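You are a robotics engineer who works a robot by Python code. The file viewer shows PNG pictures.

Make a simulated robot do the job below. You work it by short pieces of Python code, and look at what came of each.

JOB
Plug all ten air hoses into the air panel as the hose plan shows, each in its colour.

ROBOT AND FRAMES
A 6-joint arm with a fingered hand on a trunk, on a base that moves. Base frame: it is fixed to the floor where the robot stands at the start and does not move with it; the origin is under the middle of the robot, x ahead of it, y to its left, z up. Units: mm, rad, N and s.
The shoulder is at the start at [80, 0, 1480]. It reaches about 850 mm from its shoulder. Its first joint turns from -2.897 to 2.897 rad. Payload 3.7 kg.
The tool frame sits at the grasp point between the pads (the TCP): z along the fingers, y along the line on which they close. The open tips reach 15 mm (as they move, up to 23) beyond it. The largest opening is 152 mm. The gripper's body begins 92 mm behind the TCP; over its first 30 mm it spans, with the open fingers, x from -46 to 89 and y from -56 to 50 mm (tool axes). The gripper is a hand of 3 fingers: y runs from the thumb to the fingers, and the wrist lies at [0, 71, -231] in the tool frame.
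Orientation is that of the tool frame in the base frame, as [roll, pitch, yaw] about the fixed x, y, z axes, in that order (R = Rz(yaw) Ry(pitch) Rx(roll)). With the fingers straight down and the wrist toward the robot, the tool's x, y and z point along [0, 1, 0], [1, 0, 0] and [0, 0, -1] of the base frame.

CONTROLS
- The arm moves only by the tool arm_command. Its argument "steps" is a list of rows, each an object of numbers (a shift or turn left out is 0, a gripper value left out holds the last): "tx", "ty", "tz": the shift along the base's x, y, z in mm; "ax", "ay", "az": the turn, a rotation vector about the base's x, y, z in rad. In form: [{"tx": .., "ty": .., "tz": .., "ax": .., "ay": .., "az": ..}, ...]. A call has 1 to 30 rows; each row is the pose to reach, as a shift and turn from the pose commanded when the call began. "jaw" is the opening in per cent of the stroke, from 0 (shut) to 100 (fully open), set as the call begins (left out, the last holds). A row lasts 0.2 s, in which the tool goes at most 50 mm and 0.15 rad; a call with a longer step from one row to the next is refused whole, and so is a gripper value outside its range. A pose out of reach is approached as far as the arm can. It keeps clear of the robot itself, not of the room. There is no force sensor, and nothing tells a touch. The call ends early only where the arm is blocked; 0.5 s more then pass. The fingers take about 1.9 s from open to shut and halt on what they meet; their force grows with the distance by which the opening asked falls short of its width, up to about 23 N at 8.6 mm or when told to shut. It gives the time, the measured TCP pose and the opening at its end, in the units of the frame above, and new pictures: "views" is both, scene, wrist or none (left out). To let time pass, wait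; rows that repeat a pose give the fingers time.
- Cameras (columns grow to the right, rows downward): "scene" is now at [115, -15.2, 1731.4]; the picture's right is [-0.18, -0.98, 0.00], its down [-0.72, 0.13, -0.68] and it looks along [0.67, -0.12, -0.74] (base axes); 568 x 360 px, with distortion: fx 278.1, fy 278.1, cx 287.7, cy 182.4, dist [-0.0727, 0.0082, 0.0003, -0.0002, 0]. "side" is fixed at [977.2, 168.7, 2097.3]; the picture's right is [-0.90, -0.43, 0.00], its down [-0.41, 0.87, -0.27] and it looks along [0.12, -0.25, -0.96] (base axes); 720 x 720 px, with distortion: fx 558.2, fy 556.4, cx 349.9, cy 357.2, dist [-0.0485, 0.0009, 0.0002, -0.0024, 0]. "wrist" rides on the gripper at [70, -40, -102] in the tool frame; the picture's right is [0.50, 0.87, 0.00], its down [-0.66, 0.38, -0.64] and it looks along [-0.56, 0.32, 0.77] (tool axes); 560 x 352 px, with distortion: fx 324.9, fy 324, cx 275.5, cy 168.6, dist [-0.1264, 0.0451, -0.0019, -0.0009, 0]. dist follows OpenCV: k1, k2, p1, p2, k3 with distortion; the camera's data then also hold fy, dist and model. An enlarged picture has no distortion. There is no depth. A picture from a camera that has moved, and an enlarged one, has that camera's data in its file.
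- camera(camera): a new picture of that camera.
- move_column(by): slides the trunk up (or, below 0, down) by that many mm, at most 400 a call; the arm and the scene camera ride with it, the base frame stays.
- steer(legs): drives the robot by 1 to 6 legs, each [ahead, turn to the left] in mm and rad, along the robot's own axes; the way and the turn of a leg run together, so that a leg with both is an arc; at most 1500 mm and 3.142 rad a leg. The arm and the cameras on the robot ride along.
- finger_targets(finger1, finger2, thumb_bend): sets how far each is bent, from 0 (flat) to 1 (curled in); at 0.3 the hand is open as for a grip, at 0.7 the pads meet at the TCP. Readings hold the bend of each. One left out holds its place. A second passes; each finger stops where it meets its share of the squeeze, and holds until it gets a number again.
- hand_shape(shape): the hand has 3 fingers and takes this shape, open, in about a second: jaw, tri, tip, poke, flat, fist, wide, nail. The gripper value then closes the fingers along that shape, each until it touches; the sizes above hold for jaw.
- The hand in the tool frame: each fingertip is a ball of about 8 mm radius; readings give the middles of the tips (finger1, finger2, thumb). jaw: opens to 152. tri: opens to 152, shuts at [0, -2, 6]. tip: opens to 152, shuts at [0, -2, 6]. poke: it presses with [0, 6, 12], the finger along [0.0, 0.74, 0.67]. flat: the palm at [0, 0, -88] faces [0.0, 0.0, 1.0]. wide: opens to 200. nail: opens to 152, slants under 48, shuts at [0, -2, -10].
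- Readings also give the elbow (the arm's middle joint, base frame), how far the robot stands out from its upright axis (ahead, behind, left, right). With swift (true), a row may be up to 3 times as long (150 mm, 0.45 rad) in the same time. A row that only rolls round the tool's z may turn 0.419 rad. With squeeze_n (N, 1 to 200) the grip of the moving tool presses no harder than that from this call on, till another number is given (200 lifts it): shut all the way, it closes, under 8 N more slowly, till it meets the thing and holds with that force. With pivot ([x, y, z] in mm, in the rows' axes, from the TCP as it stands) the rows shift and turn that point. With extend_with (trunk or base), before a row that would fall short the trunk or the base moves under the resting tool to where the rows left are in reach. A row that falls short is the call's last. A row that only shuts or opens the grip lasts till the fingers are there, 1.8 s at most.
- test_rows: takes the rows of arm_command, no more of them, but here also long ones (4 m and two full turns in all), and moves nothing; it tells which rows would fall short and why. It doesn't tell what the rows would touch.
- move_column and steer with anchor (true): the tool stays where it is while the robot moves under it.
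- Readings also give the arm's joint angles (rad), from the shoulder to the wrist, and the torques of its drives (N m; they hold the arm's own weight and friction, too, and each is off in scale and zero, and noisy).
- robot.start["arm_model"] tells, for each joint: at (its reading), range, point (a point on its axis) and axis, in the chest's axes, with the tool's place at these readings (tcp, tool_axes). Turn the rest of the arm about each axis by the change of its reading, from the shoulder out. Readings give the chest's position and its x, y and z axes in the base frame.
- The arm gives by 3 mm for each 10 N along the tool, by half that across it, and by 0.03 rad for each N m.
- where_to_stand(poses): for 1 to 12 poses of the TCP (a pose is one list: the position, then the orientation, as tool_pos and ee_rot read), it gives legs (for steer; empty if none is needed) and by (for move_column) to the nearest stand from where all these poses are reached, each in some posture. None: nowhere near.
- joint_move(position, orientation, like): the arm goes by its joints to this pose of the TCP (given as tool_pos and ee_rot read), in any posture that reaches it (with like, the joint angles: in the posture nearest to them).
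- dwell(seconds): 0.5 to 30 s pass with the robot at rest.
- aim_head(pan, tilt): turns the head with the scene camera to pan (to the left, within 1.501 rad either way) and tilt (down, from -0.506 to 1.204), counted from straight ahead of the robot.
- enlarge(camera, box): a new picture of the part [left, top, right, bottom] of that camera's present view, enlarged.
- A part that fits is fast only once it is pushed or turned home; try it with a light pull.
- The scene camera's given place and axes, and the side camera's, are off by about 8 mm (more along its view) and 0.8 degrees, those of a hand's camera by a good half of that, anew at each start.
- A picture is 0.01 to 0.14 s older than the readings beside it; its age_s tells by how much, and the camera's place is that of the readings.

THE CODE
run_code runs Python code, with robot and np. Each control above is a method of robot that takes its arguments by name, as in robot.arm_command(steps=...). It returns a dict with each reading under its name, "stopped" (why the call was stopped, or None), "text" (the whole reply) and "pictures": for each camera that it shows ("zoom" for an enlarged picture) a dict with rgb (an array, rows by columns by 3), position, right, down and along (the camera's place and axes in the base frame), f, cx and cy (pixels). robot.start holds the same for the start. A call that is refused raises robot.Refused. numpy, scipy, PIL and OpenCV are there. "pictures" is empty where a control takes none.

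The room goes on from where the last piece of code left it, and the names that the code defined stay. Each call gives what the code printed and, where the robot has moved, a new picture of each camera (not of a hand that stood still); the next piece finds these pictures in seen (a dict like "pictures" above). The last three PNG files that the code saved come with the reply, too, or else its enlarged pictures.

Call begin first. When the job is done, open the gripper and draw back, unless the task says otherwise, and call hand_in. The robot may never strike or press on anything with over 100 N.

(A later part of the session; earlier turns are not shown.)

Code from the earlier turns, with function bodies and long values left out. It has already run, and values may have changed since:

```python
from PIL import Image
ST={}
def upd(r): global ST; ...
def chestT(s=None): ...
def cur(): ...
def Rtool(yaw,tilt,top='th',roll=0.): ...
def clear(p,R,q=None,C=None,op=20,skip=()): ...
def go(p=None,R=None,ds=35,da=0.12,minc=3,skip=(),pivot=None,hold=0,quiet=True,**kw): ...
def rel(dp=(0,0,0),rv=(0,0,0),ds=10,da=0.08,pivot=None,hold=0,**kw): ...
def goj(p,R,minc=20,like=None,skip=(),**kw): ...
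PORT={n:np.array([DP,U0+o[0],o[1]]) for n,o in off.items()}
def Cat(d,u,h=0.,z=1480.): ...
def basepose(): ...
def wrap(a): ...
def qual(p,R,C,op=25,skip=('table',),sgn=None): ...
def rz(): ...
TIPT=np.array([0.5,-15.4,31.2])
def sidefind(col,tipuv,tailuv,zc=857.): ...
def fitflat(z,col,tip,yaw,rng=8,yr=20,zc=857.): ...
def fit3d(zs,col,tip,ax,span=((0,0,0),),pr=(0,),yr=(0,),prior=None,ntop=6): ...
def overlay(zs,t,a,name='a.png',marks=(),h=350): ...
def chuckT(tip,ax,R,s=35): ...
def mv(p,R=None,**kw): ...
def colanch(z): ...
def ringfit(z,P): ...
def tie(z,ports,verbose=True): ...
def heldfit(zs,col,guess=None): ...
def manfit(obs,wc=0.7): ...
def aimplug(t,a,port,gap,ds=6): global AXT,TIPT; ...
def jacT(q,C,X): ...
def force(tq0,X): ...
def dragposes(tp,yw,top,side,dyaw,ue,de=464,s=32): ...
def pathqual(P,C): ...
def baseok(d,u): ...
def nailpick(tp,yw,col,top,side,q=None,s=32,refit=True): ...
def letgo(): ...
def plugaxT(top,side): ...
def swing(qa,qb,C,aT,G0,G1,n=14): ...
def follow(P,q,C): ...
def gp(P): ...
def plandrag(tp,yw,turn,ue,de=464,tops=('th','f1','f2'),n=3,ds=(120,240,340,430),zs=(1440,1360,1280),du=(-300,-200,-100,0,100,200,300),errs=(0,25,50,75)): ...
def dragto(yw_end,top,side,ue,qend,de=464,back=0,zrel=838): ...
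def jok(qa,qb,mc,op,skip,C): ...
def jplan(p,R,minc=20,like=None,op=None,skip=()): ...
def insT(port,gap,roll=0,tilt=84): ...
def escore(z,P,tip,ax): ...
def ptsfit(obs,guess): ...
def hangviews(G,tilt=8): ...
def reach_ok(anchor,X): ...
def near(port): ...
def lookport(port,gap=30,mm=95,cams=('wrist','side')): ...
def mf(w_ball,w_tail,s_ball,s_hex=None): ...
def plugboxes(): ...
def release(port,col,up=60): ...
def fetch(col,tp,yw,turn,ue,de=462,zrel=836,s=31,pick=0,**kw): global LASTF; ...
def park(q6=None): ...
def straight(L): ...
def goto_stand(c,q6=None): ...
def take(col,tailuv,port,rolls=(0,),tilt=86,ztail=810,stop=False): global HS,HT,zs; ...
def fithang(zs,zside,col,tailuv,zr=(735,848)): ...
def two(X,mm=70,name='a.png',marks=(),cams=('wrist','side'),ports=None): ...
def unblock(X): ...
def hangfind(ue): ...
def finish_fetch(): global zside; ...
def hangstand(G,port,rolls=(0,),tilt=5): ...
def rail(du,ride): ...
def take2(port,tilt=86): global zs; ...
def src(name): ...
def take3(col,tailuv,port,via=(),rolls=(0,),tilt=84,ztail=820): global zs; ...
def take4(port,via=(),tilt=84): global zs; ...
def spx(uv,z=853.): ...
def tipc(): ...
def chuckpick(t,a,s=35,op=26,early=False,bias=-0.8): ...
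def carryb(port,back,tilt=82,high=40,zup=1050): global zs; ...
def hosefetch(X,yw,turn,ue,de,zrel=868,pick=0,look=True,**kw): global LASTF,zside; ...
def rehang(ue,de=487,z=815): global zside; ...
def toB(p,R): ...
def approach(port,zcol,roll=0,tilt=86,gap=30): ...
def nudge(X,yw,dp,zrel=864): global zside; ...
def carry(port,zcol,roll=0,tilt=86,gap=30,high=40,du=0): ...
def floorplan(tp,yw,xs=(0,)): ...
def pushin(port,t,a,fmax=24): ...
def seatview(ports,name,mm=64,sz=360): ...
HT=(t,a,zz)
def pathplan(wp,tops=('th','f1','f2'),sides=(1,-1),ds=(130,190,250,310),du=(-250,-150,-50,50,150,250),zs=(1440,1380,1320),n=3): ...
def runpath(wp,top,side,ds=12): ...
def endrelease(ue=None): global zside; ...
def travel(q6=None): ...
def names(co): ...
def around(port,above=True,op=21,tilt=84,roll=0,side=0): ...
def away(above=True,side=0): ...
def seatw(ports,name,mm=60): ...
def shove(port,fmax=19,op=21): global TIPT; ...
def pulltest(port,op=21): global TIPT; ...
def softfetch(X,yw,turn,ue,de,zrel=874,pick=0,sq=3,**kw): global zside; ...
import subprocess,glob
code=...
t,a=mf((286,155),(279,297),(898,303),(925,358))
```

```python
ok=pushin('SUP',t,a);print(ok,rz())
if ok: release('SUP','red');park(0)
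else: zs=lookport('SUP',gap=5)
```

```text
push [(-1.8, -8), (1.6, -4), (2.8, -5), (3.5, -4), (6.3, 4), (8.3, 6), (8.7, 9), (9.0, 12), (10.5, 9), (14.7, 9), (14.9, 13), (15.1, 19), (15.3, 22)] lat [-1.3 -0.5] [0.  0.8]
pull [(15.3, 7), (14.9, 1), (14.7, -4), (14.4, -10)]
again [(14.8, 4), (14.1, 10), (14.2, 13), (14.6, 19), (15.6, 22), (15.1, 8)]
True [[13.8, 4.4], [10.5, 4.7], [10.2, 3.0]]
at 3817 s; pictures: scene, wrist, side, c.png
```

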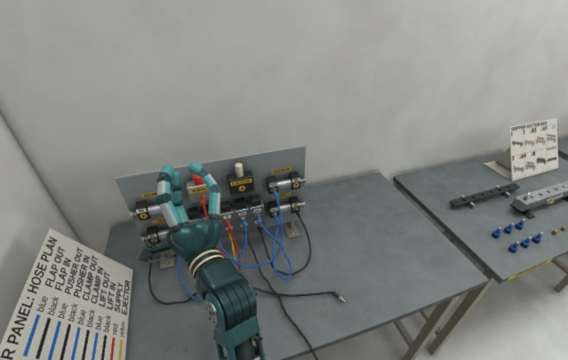

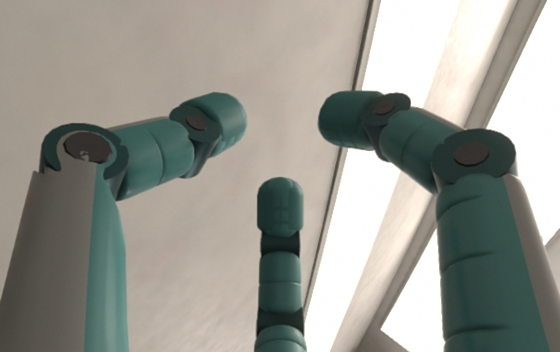

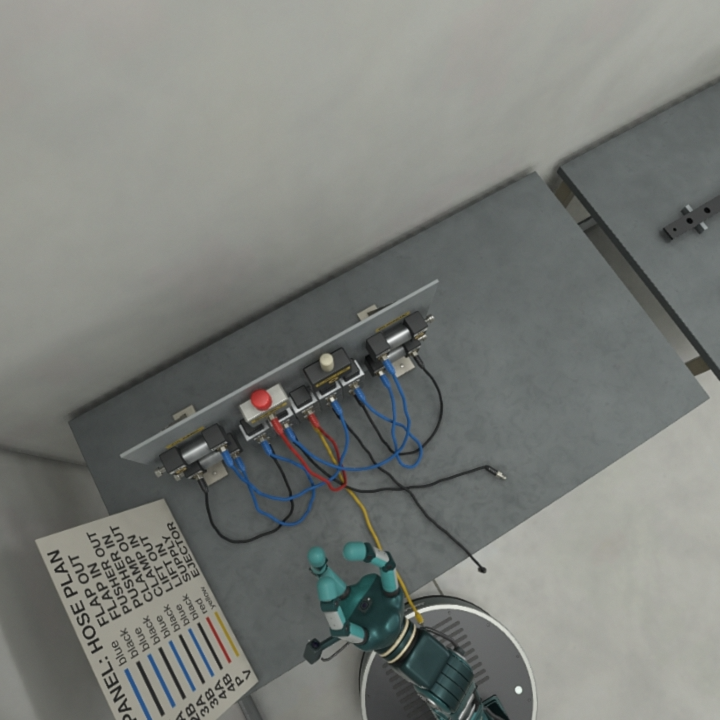

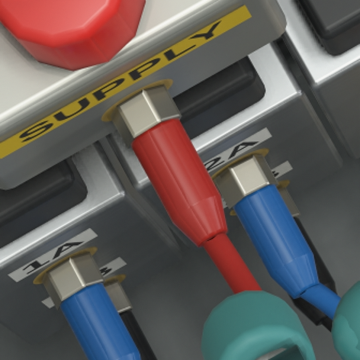

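```python
z=robot.enlarge(camera='side',box=[190,380,520,600]);Image.fromarray(z['pictures']['zoom']['rgb']).save('a.png')
z=robot.enlarge(camera='scene',box=[120,170,380,360]);Image.fromarray(z['pictures']['zoom']['rgb']).save('b.png')
zside=hangfind(500)
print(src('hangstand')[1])
```

```text
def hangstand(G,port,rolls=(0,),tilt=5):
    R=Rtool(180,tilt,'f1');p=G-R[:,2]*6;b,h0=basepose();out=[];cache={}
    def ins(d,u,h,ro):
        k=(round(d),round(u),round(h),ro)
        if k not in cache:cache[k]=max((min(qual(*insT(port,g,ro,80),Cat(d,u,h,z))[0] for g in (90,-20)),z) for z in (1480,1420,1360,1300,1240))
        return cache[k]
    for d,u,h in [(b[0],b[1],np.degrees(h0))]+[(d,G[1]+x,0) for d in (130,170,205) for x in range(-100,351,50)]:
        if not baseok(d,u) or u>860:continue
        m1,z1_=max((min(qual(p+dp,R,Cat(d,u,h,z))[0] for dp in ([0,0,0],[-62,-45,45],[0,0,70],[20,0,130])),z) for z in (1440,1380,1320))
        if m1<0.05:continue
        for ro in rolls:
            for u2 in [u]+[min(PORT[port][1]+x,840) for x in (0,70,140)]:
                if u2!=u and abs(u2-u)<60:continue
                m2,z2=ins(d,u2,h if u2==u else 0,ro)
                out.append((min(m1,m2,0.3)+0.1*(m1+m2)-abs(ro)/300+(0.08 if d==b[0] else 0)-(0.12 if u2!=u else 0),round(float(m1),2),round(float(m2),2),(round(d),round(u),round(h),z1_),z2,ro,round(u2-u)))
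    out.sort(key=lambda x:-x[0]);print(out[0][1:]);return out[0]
at 3817 s; pictures: a.png, b.png, c.png
```

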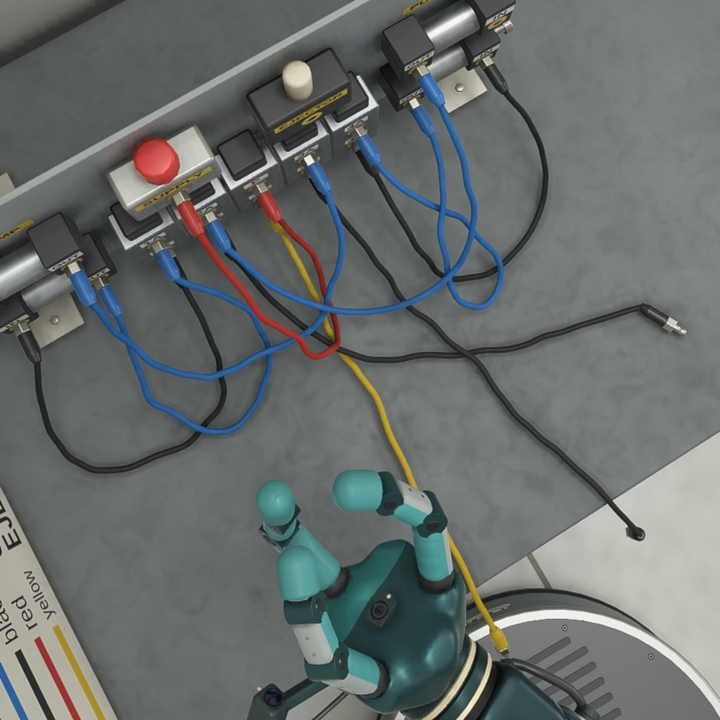

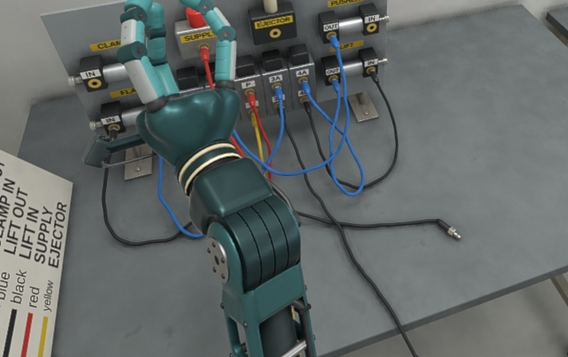

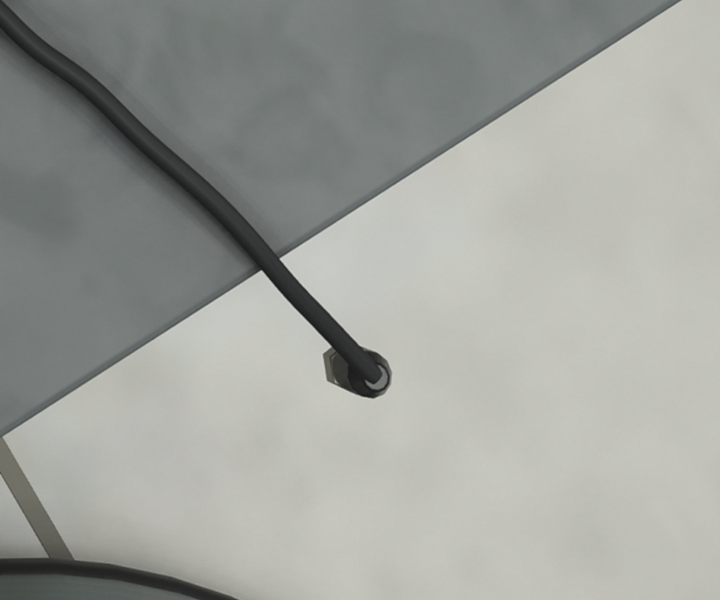

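```python
APPOFF=np.zeros(3);PULL=0
take('black',(377,378),'CLAMP_IN',rolls=(0,),tilt=84,ztail=830,stop=True)
```

```text
(0.32, 0.45, (130, 649, 0, 1440), 1240, 0, 0)
base [ 131.  648. 1441.] 0.2
hang tip [489.1 501.  782.2] dir [ 12.  -86.1] [0.62 0.58 0.51]
check the fit
at 3837 s; pictures: scene, wrist, side, c.png
```

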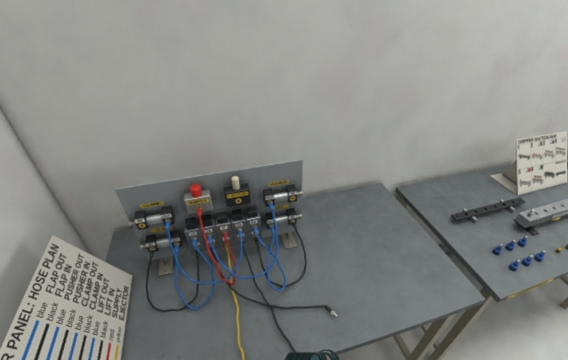

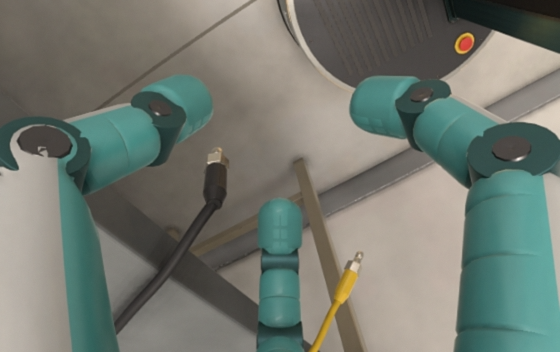

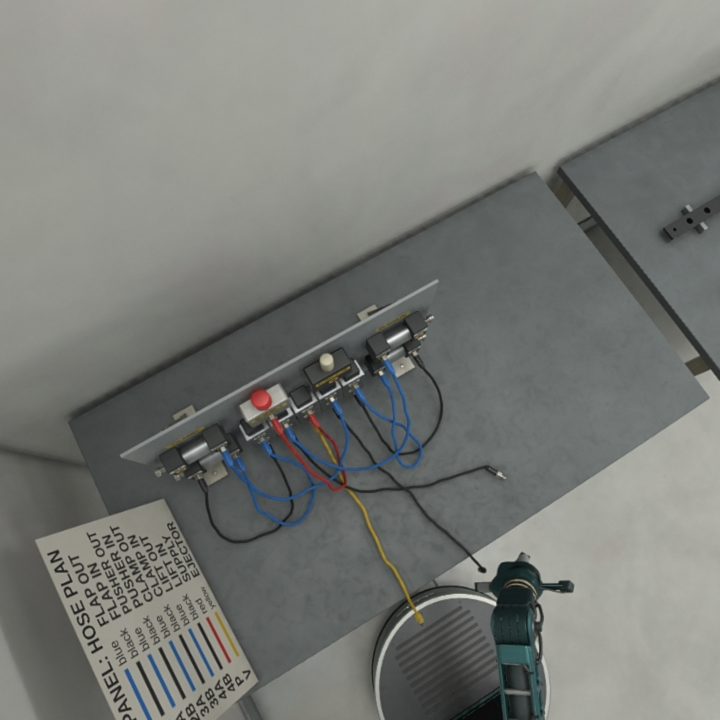

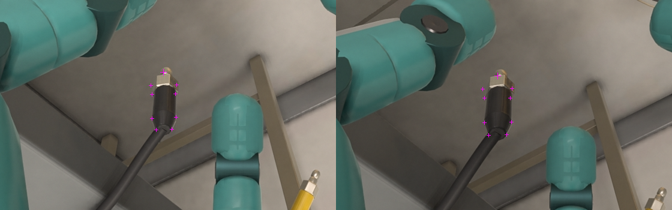

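```python
R_=Rtool(0,76,'f1')
for zc in (1440,1340,1240):
    print(zc,[round(qual(np.array(p_,float),R_,Cat(131,648,0,zc))[0],2) for p_ in ([650,740,1050],[680,780,1060],[700,800,1070],[745,770,1145],[760,880,1100],[840,904,1105])])
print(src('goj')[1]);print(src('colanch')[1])
```

```text
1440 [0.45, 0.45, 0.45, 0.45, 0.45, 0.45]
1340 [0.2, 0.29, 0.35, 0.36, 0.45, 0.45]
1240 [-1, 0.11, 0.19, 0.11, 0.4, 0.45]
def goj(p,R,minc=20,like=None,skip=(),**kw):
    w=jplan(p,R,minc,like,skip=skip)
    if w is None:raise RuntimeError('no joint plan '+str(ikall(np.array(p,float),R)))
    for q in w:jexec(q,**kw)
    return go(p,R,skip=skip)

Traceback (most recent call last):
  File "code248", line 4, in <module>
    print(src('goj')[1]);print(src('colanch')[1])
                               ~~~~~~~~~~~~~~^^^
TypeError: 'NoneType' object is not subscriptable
at 3837 s; pictures: none, as the robot has not moved
```

```python
okp=chuckpick(*HT[:2]);print(okp)
if okp:
    p0_=cur()[0];Rv=Rtool(180,3,'f1')
    go([500,p0_[1],905],Rv,ds=14,da=0.06,minc=0);go([540,p0_[1]+20,965],Rv,ds=16)
    R_=Rtool(0,76,'f1');goj(np.array([650,740,1050.]),R_,ds=22,da=0.1);print(rz())
    go([760,880,1100],R_,ds=15)
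    approach('CLAMP_IN',1300,0,84,30);zs=lookport('CLAMP_IN')
```

```text
tilt -4 misalign 0
 grip [[12.1, 5.8], [9.2, 5.1], [12.9, 6.1]] [ 1.7 -1.6] 11.5
[[12.1, 5.8], [9.2, 5.1], [12.9, 6.1]] 9.7
True
[[12.1, 5.8], [8.8, 4.2], [12.9, 6.1]]
[[12.1, 5.8], [8.3, 4.0], [11.5, 6.7]] [-0.415  0.663  0.     1.482  0.253 -1.014  0.99 ]
wrist [('CLAMP_IN', np.float64(0.99))] [-0.3 -0.6 -0.3]
side [('CLAMP_IN', np.float64(0.88))] [-0.  0.  0.]
at 3867 s; pictures: scene, wrist, side, b.png, a.png
```

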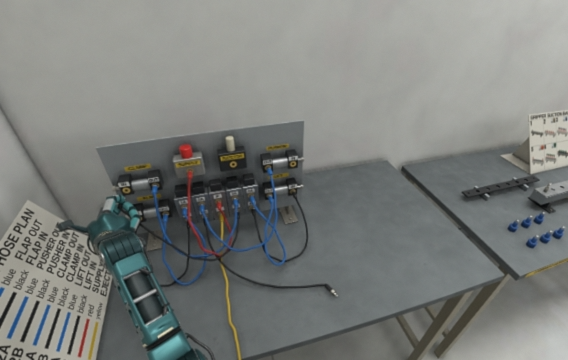

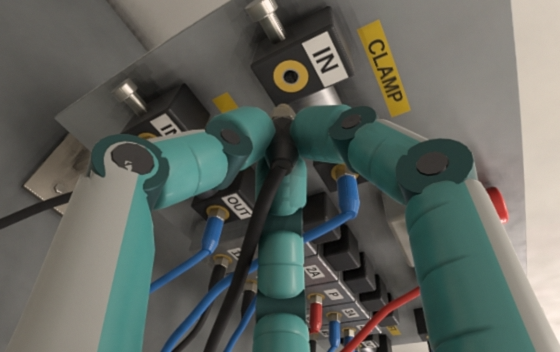

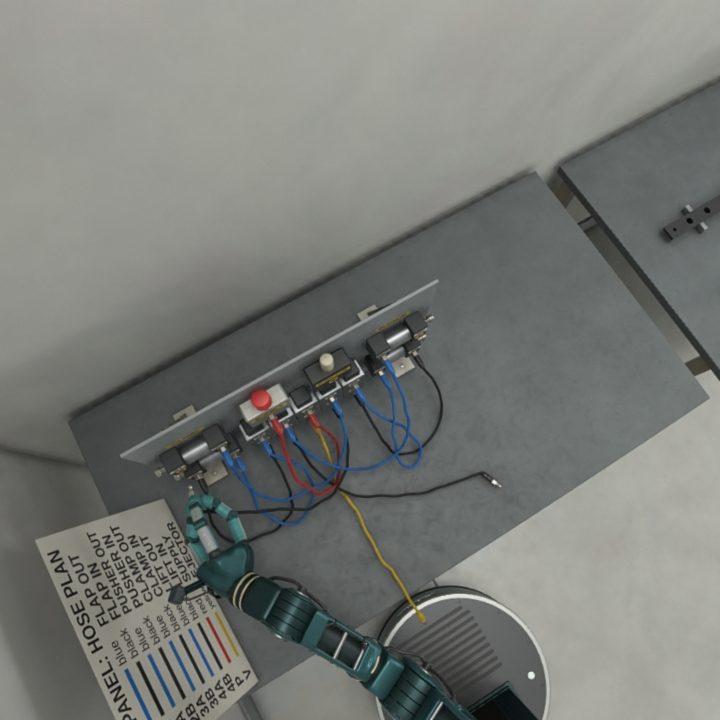

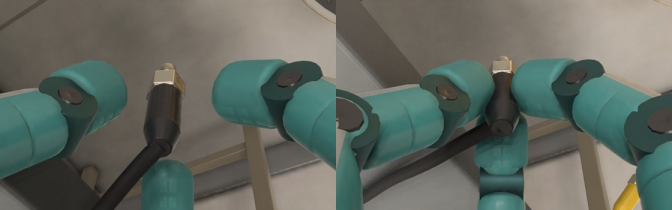

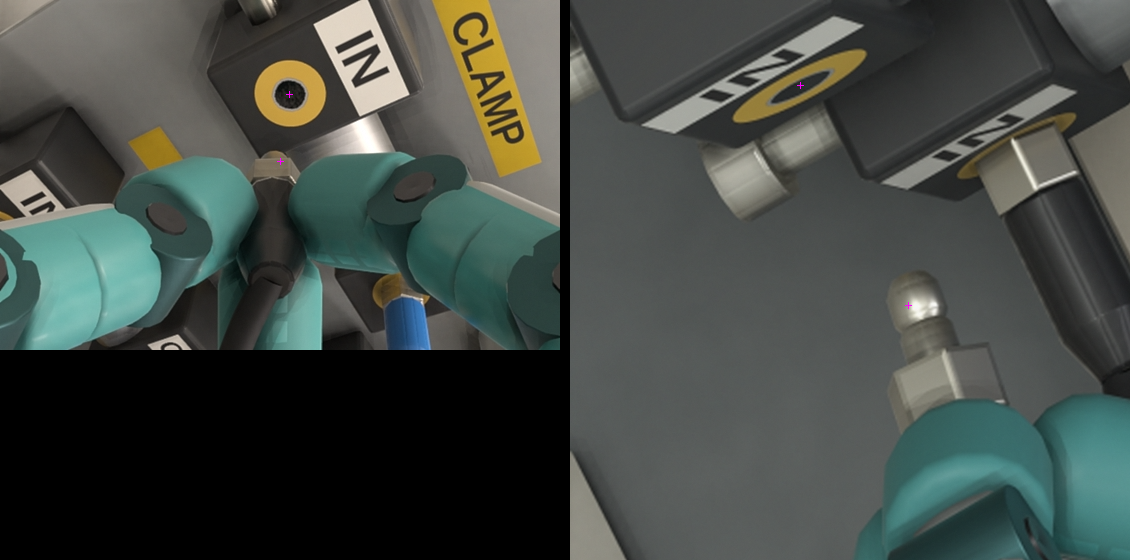

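```python
t,a=mf((275,162),(270,279),(917,301),(935,360))
ok=pushin('CLAMP_IN',t,a);print(ok,rz())
if ok: release('CLAMP_IN','black');park(0)
else: zs=lookport('CLAMP_IN',gap=5)
```

```text
tip [ 914.2  902.9 1102.7] dir [-4.2 -6.3] s 37.0 off [-0.2 -0.5 -1.5] rel tool 4.3 res [-0.   0.4 -0.7 -0.8 -0.   0.   0.4  0.7]
push [(-2.1, -5), (2.3, -2), (2.7, 2), (4.7, 4), (6.7, 5), (6.9, 12), (8.9, 13), (9.4, 17), (9.2, 18), (12.1, 24), (12.6, 27)] lat [0.1 0.4] [2.6 1.7]
pull [(13.9, 2), (13.5, -8)]
again [(14.0, 3), (14.2, 11), (14.4, 15), (14.9, 18), (15.1, 18), (15.8, 25), (15.1, 12)]
True [[12.7, 6.0], [8.2, 3.3], [13.0, 6.2]]
at 3893 s; pictures: scene, wrist, side, c.png
```

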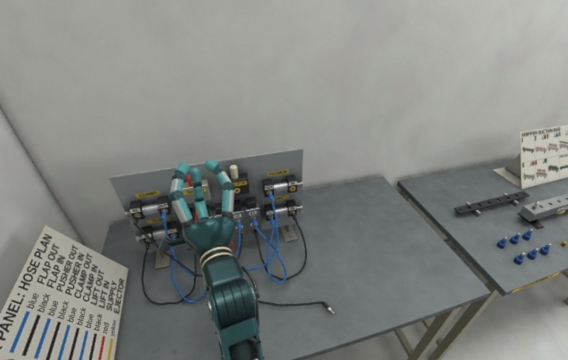

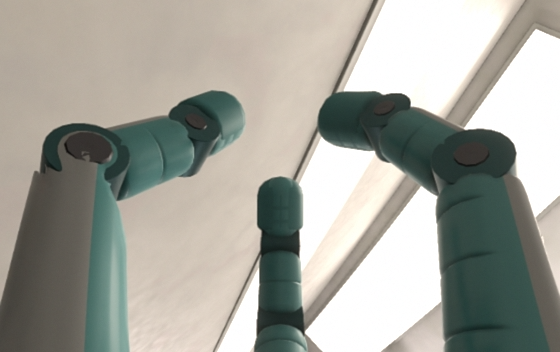

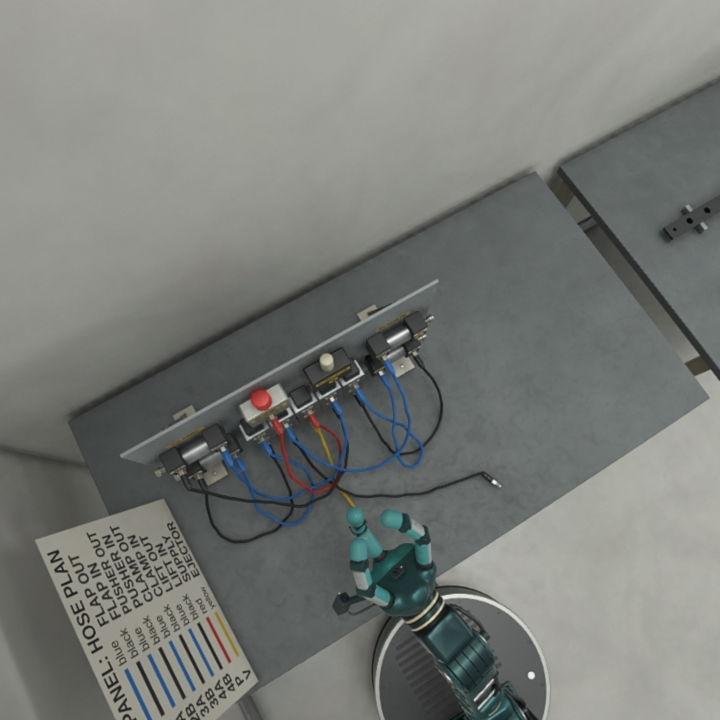

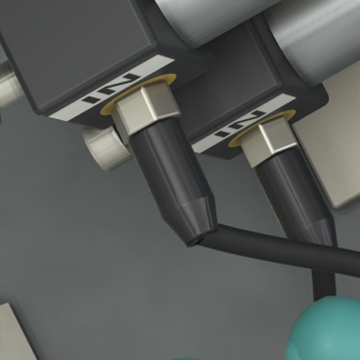

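```python
z=robot.enlarge(camera='side',box=[280,400,520,640]);Image.fromarray(z['pictures']['zoom']['rgb']).save('a.png')
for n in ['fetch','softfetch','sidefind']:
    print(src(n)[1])
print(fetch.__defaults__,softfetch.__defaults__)
```

```text
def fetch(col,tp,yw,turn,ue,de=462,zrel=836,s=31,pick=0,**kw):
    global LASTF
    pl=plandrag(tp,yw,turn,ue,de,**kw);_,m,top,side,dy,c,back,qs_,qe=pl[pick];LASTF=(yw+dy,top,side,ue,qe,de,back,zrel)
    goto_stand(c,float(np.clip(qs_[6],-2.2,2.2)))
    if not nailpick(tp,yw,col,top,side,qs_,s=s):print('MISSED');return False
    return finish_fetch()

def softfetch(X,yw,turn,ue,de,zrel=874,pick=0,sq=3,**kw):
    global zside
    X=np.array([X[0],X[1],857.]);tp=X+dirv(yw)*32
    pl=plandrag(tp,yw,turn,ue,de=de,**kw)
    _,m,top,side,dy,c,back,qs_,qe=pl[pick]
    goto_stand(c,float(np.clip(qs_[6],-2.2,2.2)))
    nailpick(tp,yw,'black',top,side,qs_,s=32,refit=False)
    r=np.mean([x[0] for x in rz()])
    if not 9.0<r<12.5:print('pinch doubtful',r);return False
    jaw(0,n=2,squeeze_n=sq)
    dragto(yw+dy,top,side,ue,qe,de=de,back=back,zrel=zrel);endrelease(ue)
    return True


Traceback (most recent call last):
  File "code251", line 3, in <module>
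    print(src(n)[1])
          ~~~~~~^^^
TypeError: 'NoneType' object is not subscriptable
at 3893 s; pictures: a.png
```

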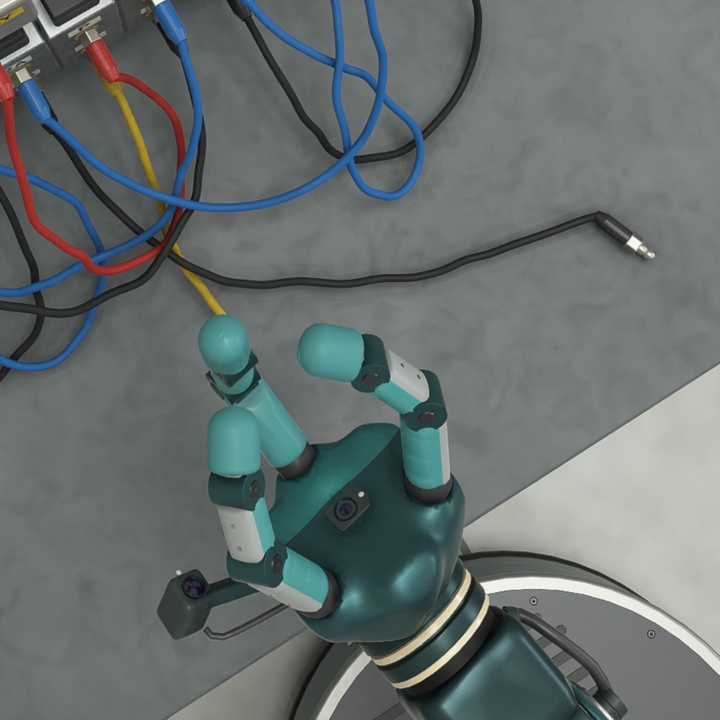

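```python
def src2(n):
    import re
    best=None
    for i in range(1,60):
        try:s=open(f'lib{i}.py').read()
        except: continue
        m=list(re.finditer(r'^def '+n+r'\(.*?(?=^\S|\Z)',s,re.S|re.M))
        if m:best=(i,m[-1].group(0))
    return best
import inspect
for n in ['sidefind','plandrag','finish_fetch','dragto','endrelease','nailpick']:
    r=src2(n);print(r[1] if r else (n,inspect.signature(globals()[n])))
```

```text
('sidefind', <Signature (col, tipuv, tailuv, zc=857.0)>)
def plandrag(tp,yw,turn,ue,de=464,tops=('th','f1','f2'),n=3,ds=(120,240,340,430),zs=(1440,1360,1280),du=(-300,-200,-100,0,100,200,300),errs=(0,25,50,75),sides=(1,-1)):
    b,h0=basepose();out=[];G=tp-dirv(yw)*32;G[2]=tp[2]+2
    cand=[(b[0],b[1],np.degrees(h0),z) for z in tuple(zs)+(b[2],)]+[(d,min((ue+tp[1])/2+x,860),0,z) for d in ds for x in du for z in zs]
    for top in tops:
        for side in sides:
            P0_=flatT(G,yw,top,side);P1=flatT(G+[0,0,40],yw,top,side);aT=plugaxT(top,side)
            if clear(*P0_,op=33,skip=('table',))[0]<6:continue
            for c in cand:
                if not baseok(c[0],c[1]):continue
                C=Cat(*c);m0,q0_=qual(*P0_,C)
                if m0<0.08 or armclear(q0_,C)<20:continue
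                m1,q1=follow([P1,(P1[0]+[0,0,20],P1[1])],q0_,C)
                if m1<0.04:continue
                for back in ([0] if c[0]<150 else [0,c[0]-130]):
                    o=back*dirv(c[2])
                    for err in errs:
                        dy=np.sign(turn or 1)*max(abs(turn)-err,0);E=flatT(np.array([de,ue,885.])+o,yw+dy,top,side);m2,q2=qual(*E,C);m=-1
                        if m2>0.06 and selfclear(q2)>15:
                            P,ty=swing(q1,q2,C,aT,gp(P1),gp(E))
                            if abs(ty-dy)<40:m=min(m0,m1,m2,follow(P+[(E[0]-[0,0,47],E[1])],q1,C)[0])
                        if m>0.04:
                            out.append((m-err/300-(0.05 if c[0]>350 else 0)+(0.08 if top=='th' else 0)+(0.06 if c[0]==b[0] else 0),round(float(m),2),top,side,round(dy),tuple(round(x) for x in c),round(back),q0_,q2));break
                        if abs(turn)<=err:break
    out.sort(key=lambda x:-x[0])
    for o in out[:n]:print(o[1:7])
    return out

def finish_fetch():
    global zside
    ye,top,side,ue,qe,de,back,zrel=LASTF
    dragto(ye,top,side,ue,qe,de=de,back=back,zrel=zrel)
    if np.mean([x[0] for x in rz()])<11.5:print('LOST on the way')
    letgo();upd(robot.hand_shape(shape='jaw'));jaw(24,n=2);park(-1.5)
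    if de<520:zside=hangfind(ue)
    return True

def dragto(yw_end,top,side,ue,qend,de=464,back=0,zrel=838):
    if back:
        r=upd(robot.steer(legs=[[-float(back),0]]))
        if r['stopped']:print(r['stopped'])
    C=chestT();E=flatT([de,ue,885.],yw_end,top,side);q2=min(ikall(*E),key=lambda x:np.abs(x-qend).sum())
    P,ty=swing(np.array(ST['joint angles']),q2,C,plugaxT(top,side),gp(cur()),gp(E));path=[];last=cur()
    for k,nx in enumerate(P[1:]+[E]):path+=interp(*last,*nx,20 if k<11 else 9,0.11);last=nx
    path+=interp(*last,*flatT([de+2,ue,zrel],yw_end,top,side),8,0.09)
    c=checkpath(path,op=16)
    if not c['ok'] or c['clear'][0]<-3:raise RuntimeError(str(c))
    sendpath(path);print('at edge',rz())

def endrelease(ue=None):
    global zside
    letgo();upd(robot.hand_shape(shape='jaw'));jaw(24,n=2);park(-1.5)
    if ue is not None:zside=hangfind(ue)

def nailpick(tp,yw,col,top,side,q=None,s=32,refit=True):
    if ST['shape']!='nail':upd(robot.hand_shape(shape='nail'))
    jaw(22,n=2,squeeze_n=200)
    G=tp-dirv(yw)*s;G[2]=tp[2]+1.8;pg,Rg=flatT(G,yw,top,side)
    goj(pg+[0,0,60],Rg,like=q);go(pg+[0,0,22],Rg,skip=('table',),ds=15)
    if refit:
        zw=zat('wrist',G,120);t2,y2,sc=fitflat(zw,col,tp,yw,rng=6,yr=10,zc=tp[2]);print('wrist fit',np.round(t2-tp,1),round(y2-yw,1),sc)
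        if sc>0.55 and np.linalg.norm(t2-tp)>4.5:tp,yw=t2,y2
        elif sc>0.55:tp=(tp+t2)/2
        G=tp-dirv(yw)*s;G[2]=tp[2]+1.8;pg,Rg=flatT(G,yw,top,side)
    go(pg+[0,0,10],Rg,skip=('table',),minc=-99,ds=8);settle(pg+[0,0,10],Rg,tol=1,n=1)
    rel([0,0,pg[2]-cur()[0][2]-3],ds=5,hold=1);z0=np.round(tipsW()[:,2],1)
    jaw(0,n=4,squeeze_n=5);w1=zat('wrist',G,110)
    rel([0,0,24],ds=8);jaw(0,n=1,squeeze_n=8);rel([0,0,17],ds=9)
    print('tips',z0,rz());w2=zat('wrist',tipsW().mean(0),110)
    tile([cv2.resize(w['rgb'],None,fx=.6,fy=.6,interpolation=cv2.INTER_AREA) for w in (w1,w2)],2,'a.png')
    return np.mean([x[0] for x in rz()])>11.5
at 3893 s; pictures: none, as the robot has not moved
```

```python
tp,yw,sc=sidefind('black',(498,485.7),(480,471.3));print(tp,yw,sc)
turn=wrap(np.radians(190-yw))*180/np.pi;print(turn)
pl=plandrag(tp,yw,turn,598,de=472,n=6)
```

```text
[615.137 379.314 857.   ] -160.4050736353521 0.82
-9.594926364647847
(0.25, 'th', 1, -10, (131, 648, 0, 1440), 0)
(0.3, 'th', 1, -10, (240, 689, 0, 1440), 110)
(0.3, 'th', -1, -10, (340, 189, 0, 1440), 210)
(0.24, 'th', 1, -10, (131, 648, 0, 1398), 0)
(0.28, 'th', 1, -10, (240, 789, 0, 1440), 0)
(0.28, 'th', 1, -10, (240, 789, 0, 1440), 110)
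at 3893 s; pictures: 3081_zoom.png
```

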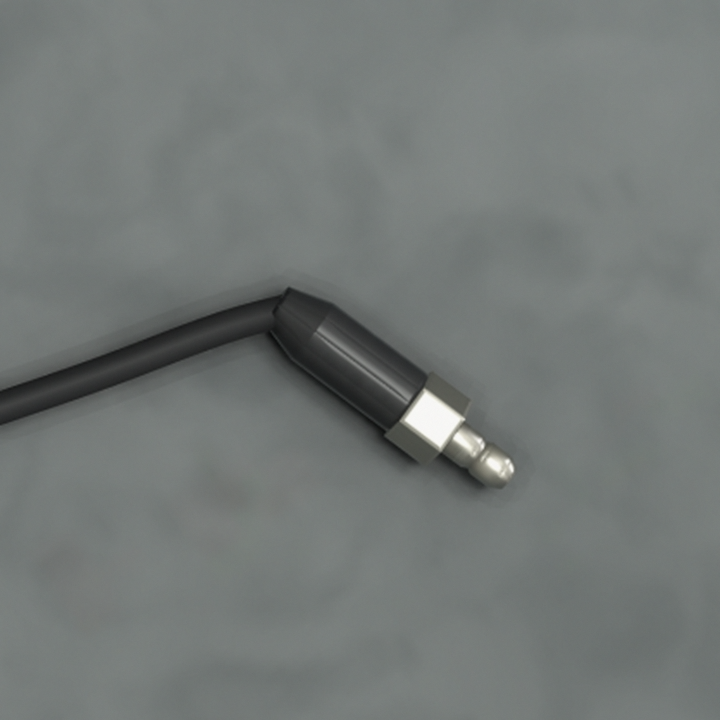

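```python
fetch('black',tp,yw,turn,600,de=472)
```

```text
(0.25, 'th', 1, -10, (131, 648, 0, 1440), 0)
(0.3, 'th', 1, -10, (240, 690, 0, 1440), 110)
(0.3, 'th', -1, -10, (340, 190, 0, 1440), 210)
wrist fit [ 0.6 -1.2  0. ] 0.7 0.81
tips [858.6 860.1 859.4] [[12.2, -12.7], [16.6, -10.4], [13.9, -11.7]]
at edge [[11.8, -10.7], [16.2, -10.1], [13.9, -11.7]]
at 3933 s; pictures: scene, wrist, side, a.png, c.png
```

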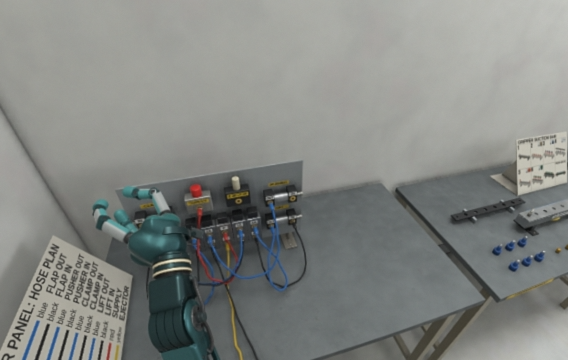

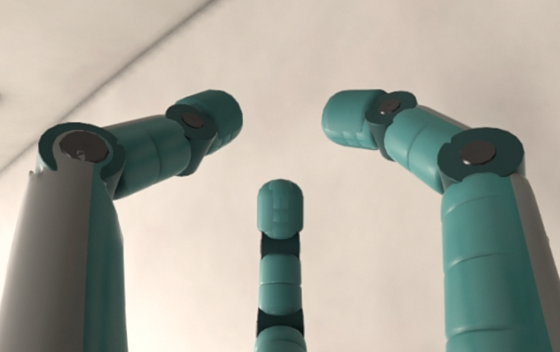

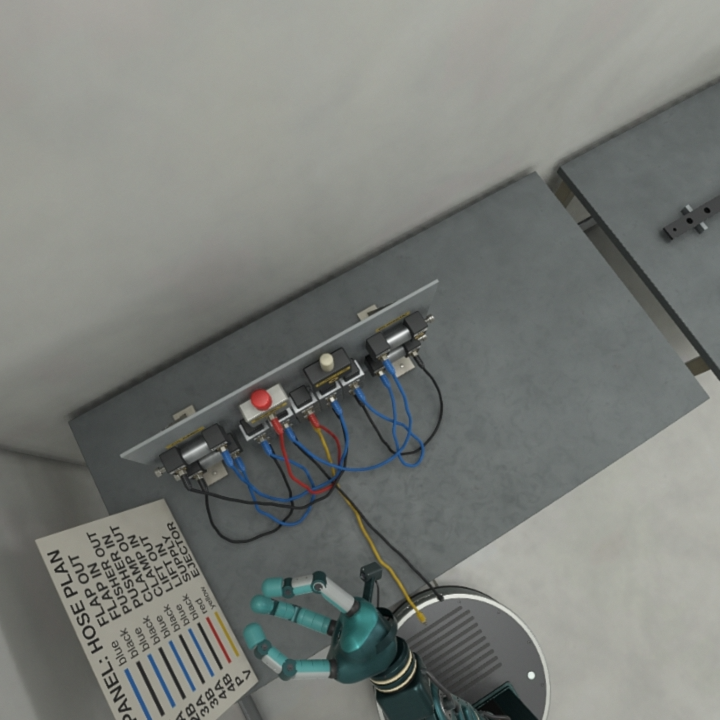

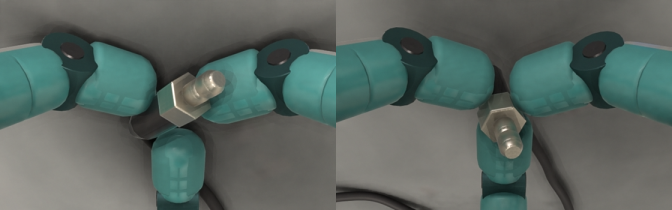

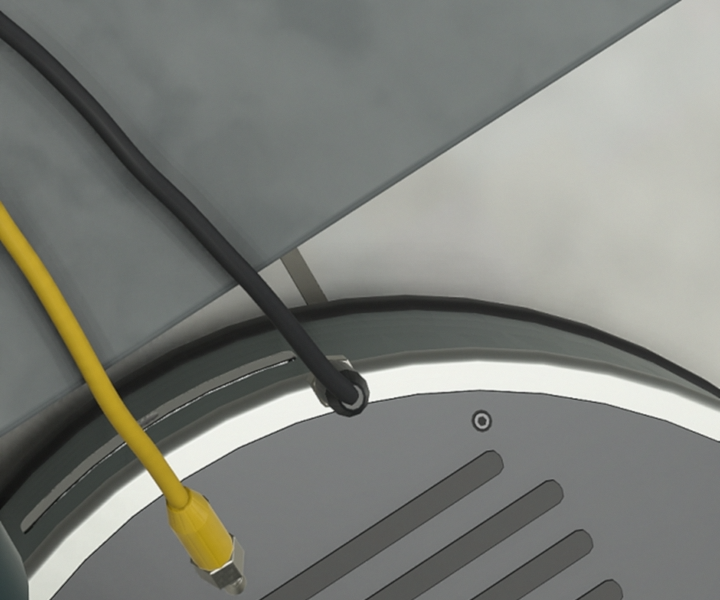

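```python
take('black',(350,396),'PUSH_IN',rolls=(0,),tilt=84,ztail=830,stop=True)
b_,h_=basepose()
R_=Rtool(0,76,'f1')
for zc in (1440,1340,1240):
    print(zc,[round(qual(np.array(p_,float),R_,Cat(b_[0],b_[1],np.degrees(h_),zc))[0],2) for p_ in ([650,560,1050],[680,520,1070],[760,440,1100],[840,414,1105])])
```

```text
(0.23, 0.26, (131, 648, 0, 1440), 1240, 0, 0)
hang tip [484.2 607.3 768.8] dir [-96.4 -88.3] [0.59 0.6  0.31]
check the fit
1440 [0.45, 0.45, 0.44, np.float64(0.33)]
1340 [0.31, 0.25, 0.27, 0.42]
1240 [0.09, 0.07, 0.13, 0.28]
at 3941 s; pictures: scene, wrist, side, c.png
```

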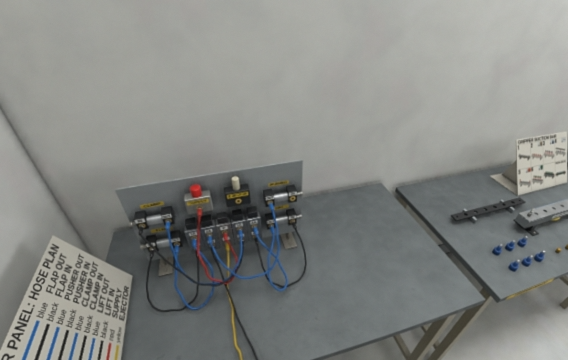

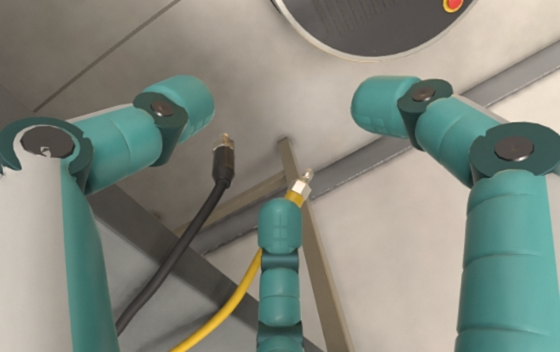

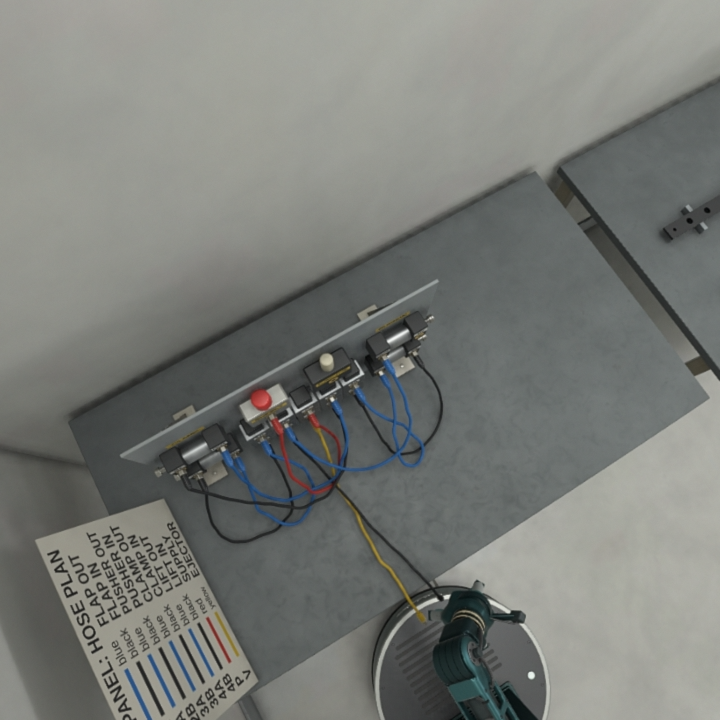

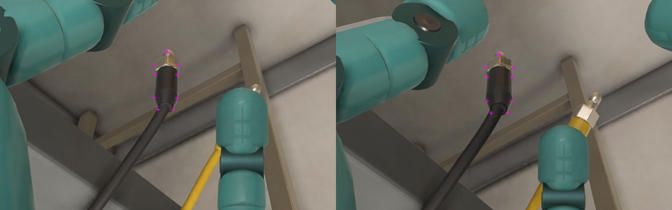

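```python
okp=chuckpick(*HT[:2]);print(okp)
if okp:
    p0_=cur()[0];Rv=Rtool(180,3,'f1')
    go([500,p0_[1],905],Rv,ds=14,da=0.06,minc=0);go([540,p0_[1]-15,965],Rv,ds=16)
    R_=Rtool(0,76,'f1');goj(np.array([650,560,1040.]),R_,ds=22,da=0.1);print(rz())
    go([770,450,1085],R_,ds=14);print(rz())
    approach('PUSH_IN',1340,0,84,30);zs=lookport('PUSH_IN')
```

```text
tilt 0 misalign 0
 grip [[12.9, 5.4], [7.8, 4.6], [12.8, 6.2]] [ 3.2 -1.8] 11.4
[[12.9, 6.7], [7.8, 4.6], [12.8, 6.2]] 9.9
True
[[12.5, 5.5], [7.3, 5.0], [13.8, 6.4]]
[[12.5, 5.5], [7.3, 5.0], [13.8, 6.4]]
[[12.5, 5.5], [5.8, 3.6], [13.8, 6.4]] [ 0.6    0.791  0.     1.084  1.075 -1.414  0.052]
wrist [('PUSH_IN', np.float64(1.0))] [-0.7 -1.1 -1.1]
side [('PUSH_IN', np.float64(0.9))] [ 0.5  0.8 -0.1]
at 3971 s; pictures: scene, wrist, side, b.png, a.png
```

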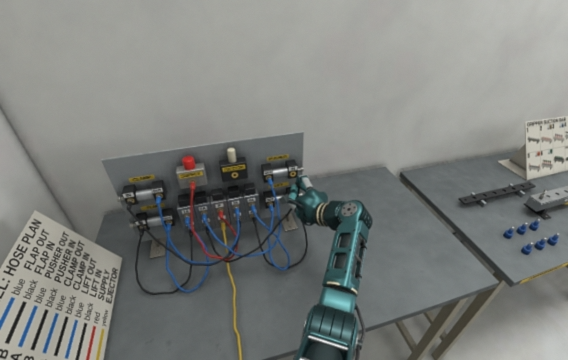

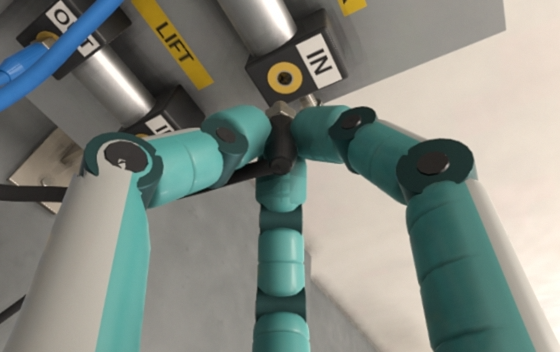

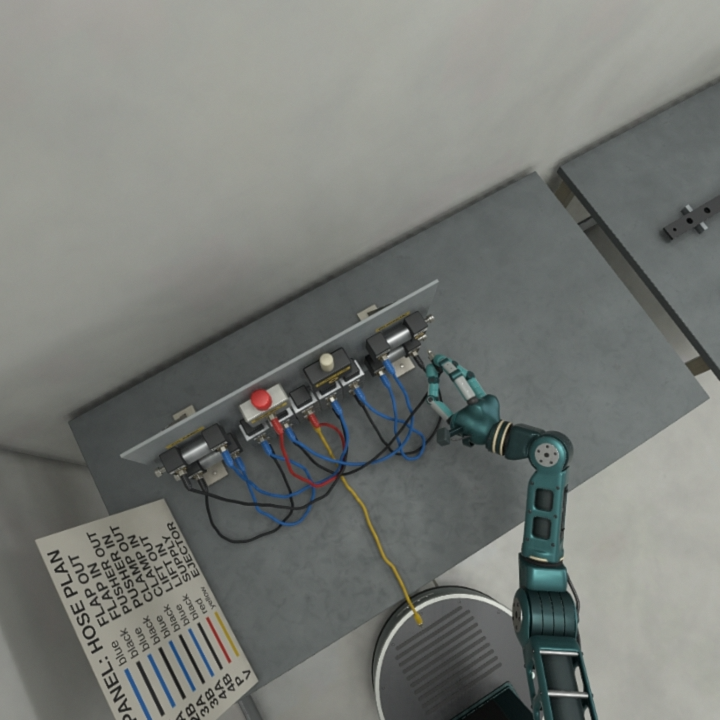

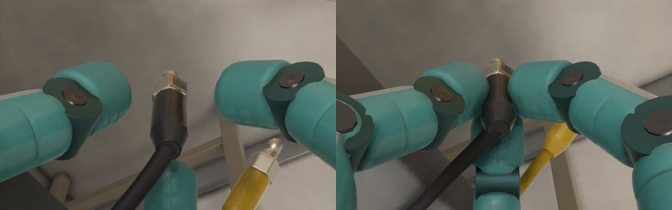

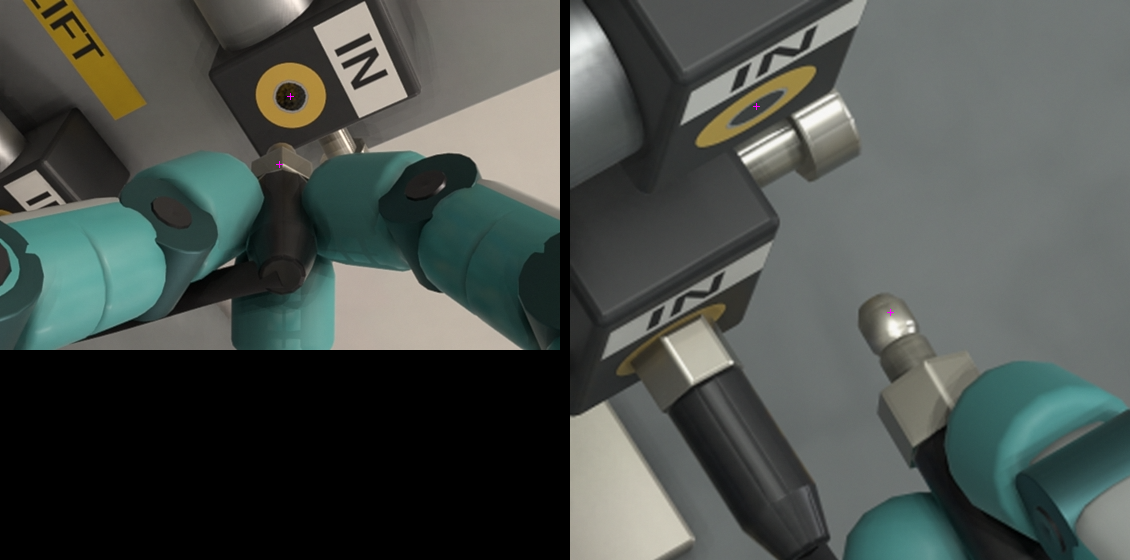

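```python
t,a=mf((281,155),(283,275),(886,322),(917,374))
ok=pushin('PUSH_IN',t,a);print(ok,rz())
if ok: release('PUSH_IN','black');park(0)
else: zs=lookport('PUSH_IN',gap=5)
```

```text
tip [ 912.7  415.4 1105.9] dir [-3.  -7.7] s 35.3 off [-0.4 -1.1 -2.4] rel tool 3.5 res [-0.   0.3 -0.6 -0.7 -0.   0.1  0.4  0.6]
!! None ['out of reach, approached as far as the arm can: row 1 (row 1: the arm is stretched; short by 3.0 mm and 0.0 rad)']
Traceback (most recent call last):
  File "code257", line 2, in <module>
    ok=pushin('PUSH_IN',t,a);print(ok,rz())
RuntimeError: stopped
at 3979 s; pictures: scene, wrist, side
```

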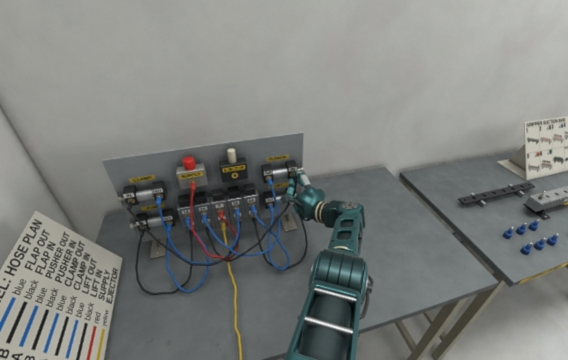

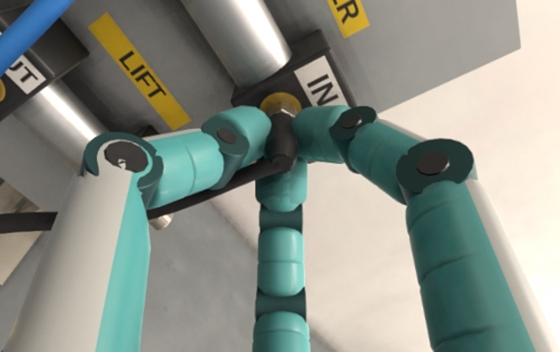

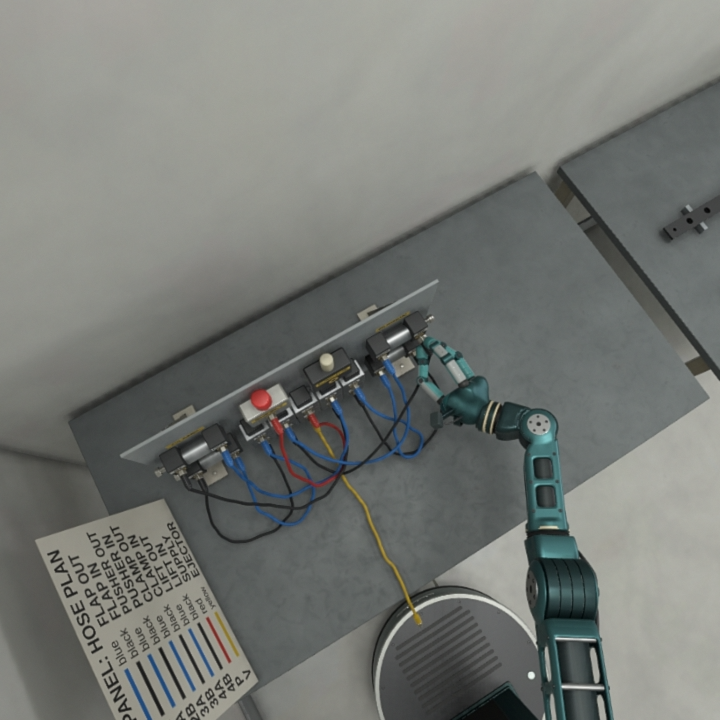

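```python
p1,R1=cur();print(p1+R1@TIPT-PORT['PUSH_IN'],rz(),np.array(ST['joint angles']),basepose())
for d_ in (131,170,205):
  for zc in (1340,1290,1240):
    print(d_,zc,[round(float(qual(p1+[dx,0,0],R1,Cat(d_,648,0.2,zc))[0]),2) for dx in (-100,-30,0,30,45)])
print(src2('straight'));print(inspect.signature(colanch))
```

```text
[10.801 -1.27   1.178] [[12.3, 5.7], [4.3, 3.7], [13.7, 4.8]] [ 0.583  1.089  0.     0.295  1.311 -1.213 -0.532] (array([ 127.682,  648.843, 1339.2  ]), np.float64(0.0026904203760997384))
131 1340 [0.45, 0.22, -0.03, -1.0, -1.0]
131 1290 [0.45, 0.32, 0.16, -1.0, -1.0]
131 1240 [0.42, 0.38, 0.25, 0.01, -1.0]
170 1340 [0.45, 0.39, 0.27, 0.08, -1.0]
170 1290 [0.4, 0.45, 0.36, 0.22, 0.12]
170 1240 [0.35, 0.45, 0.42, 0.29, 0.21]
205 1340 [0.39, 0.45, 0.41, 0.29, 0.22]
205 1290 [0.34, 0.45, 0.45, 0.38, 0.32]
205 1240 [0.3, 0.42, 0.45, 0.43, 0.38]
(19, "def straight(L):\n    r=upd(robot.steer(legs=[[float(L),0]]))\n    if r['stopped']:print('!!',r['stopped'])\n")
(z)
at 3979 s; pictures: none, as the robot has not moved
```

```python
tq0_=np.array(ST['joint torques'])
rel([-8,0,0],ds=3,hold=1);p1,R1=cur();print(p1+R1@TIPT-PORT['PUSH_IN'],rz())
rel([-28,0,0],ds=5,hold=1);p1,R1=cur();print(p1+R1@TIPT-PORT['PUSH_IN'],rz())
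r=upd(robot.steer(legs=[[70.,0]],anchor=True));print(r['stopped'],basepose(),rz());p1,R1=cur();print(p1+R1@TIPT-PORT['PUSH_IN'])
zs=lookport('PUSH_IN')
```

```text
[ 8.691 -1.287  0.135] [[12.4, 6.6], [4.3, 3.7], [14.4, 6.1]]
[-20.788  -0.362   0.759] [[12.4, 6.6], [4.3, 3.7], [14.4, 6.1]]
None (array([ 202.125,  648.134, 1338.8  ]), np.float64(0.002829162694017954)) [[12.4, 6.6], [4.3, 3.7], [14.4, 6.1]]
[-19.599  -0.48   -1.041]
wrist [('PUSH_IN', np.float64(0.93))] [-0.3 -0.6 -0.2]
side [('PUSH_IN', np.float64(0.9))] [ 0.5  0.8 -0.1]
at 3984 s; pictures: scene, wrist, side, a.png
```

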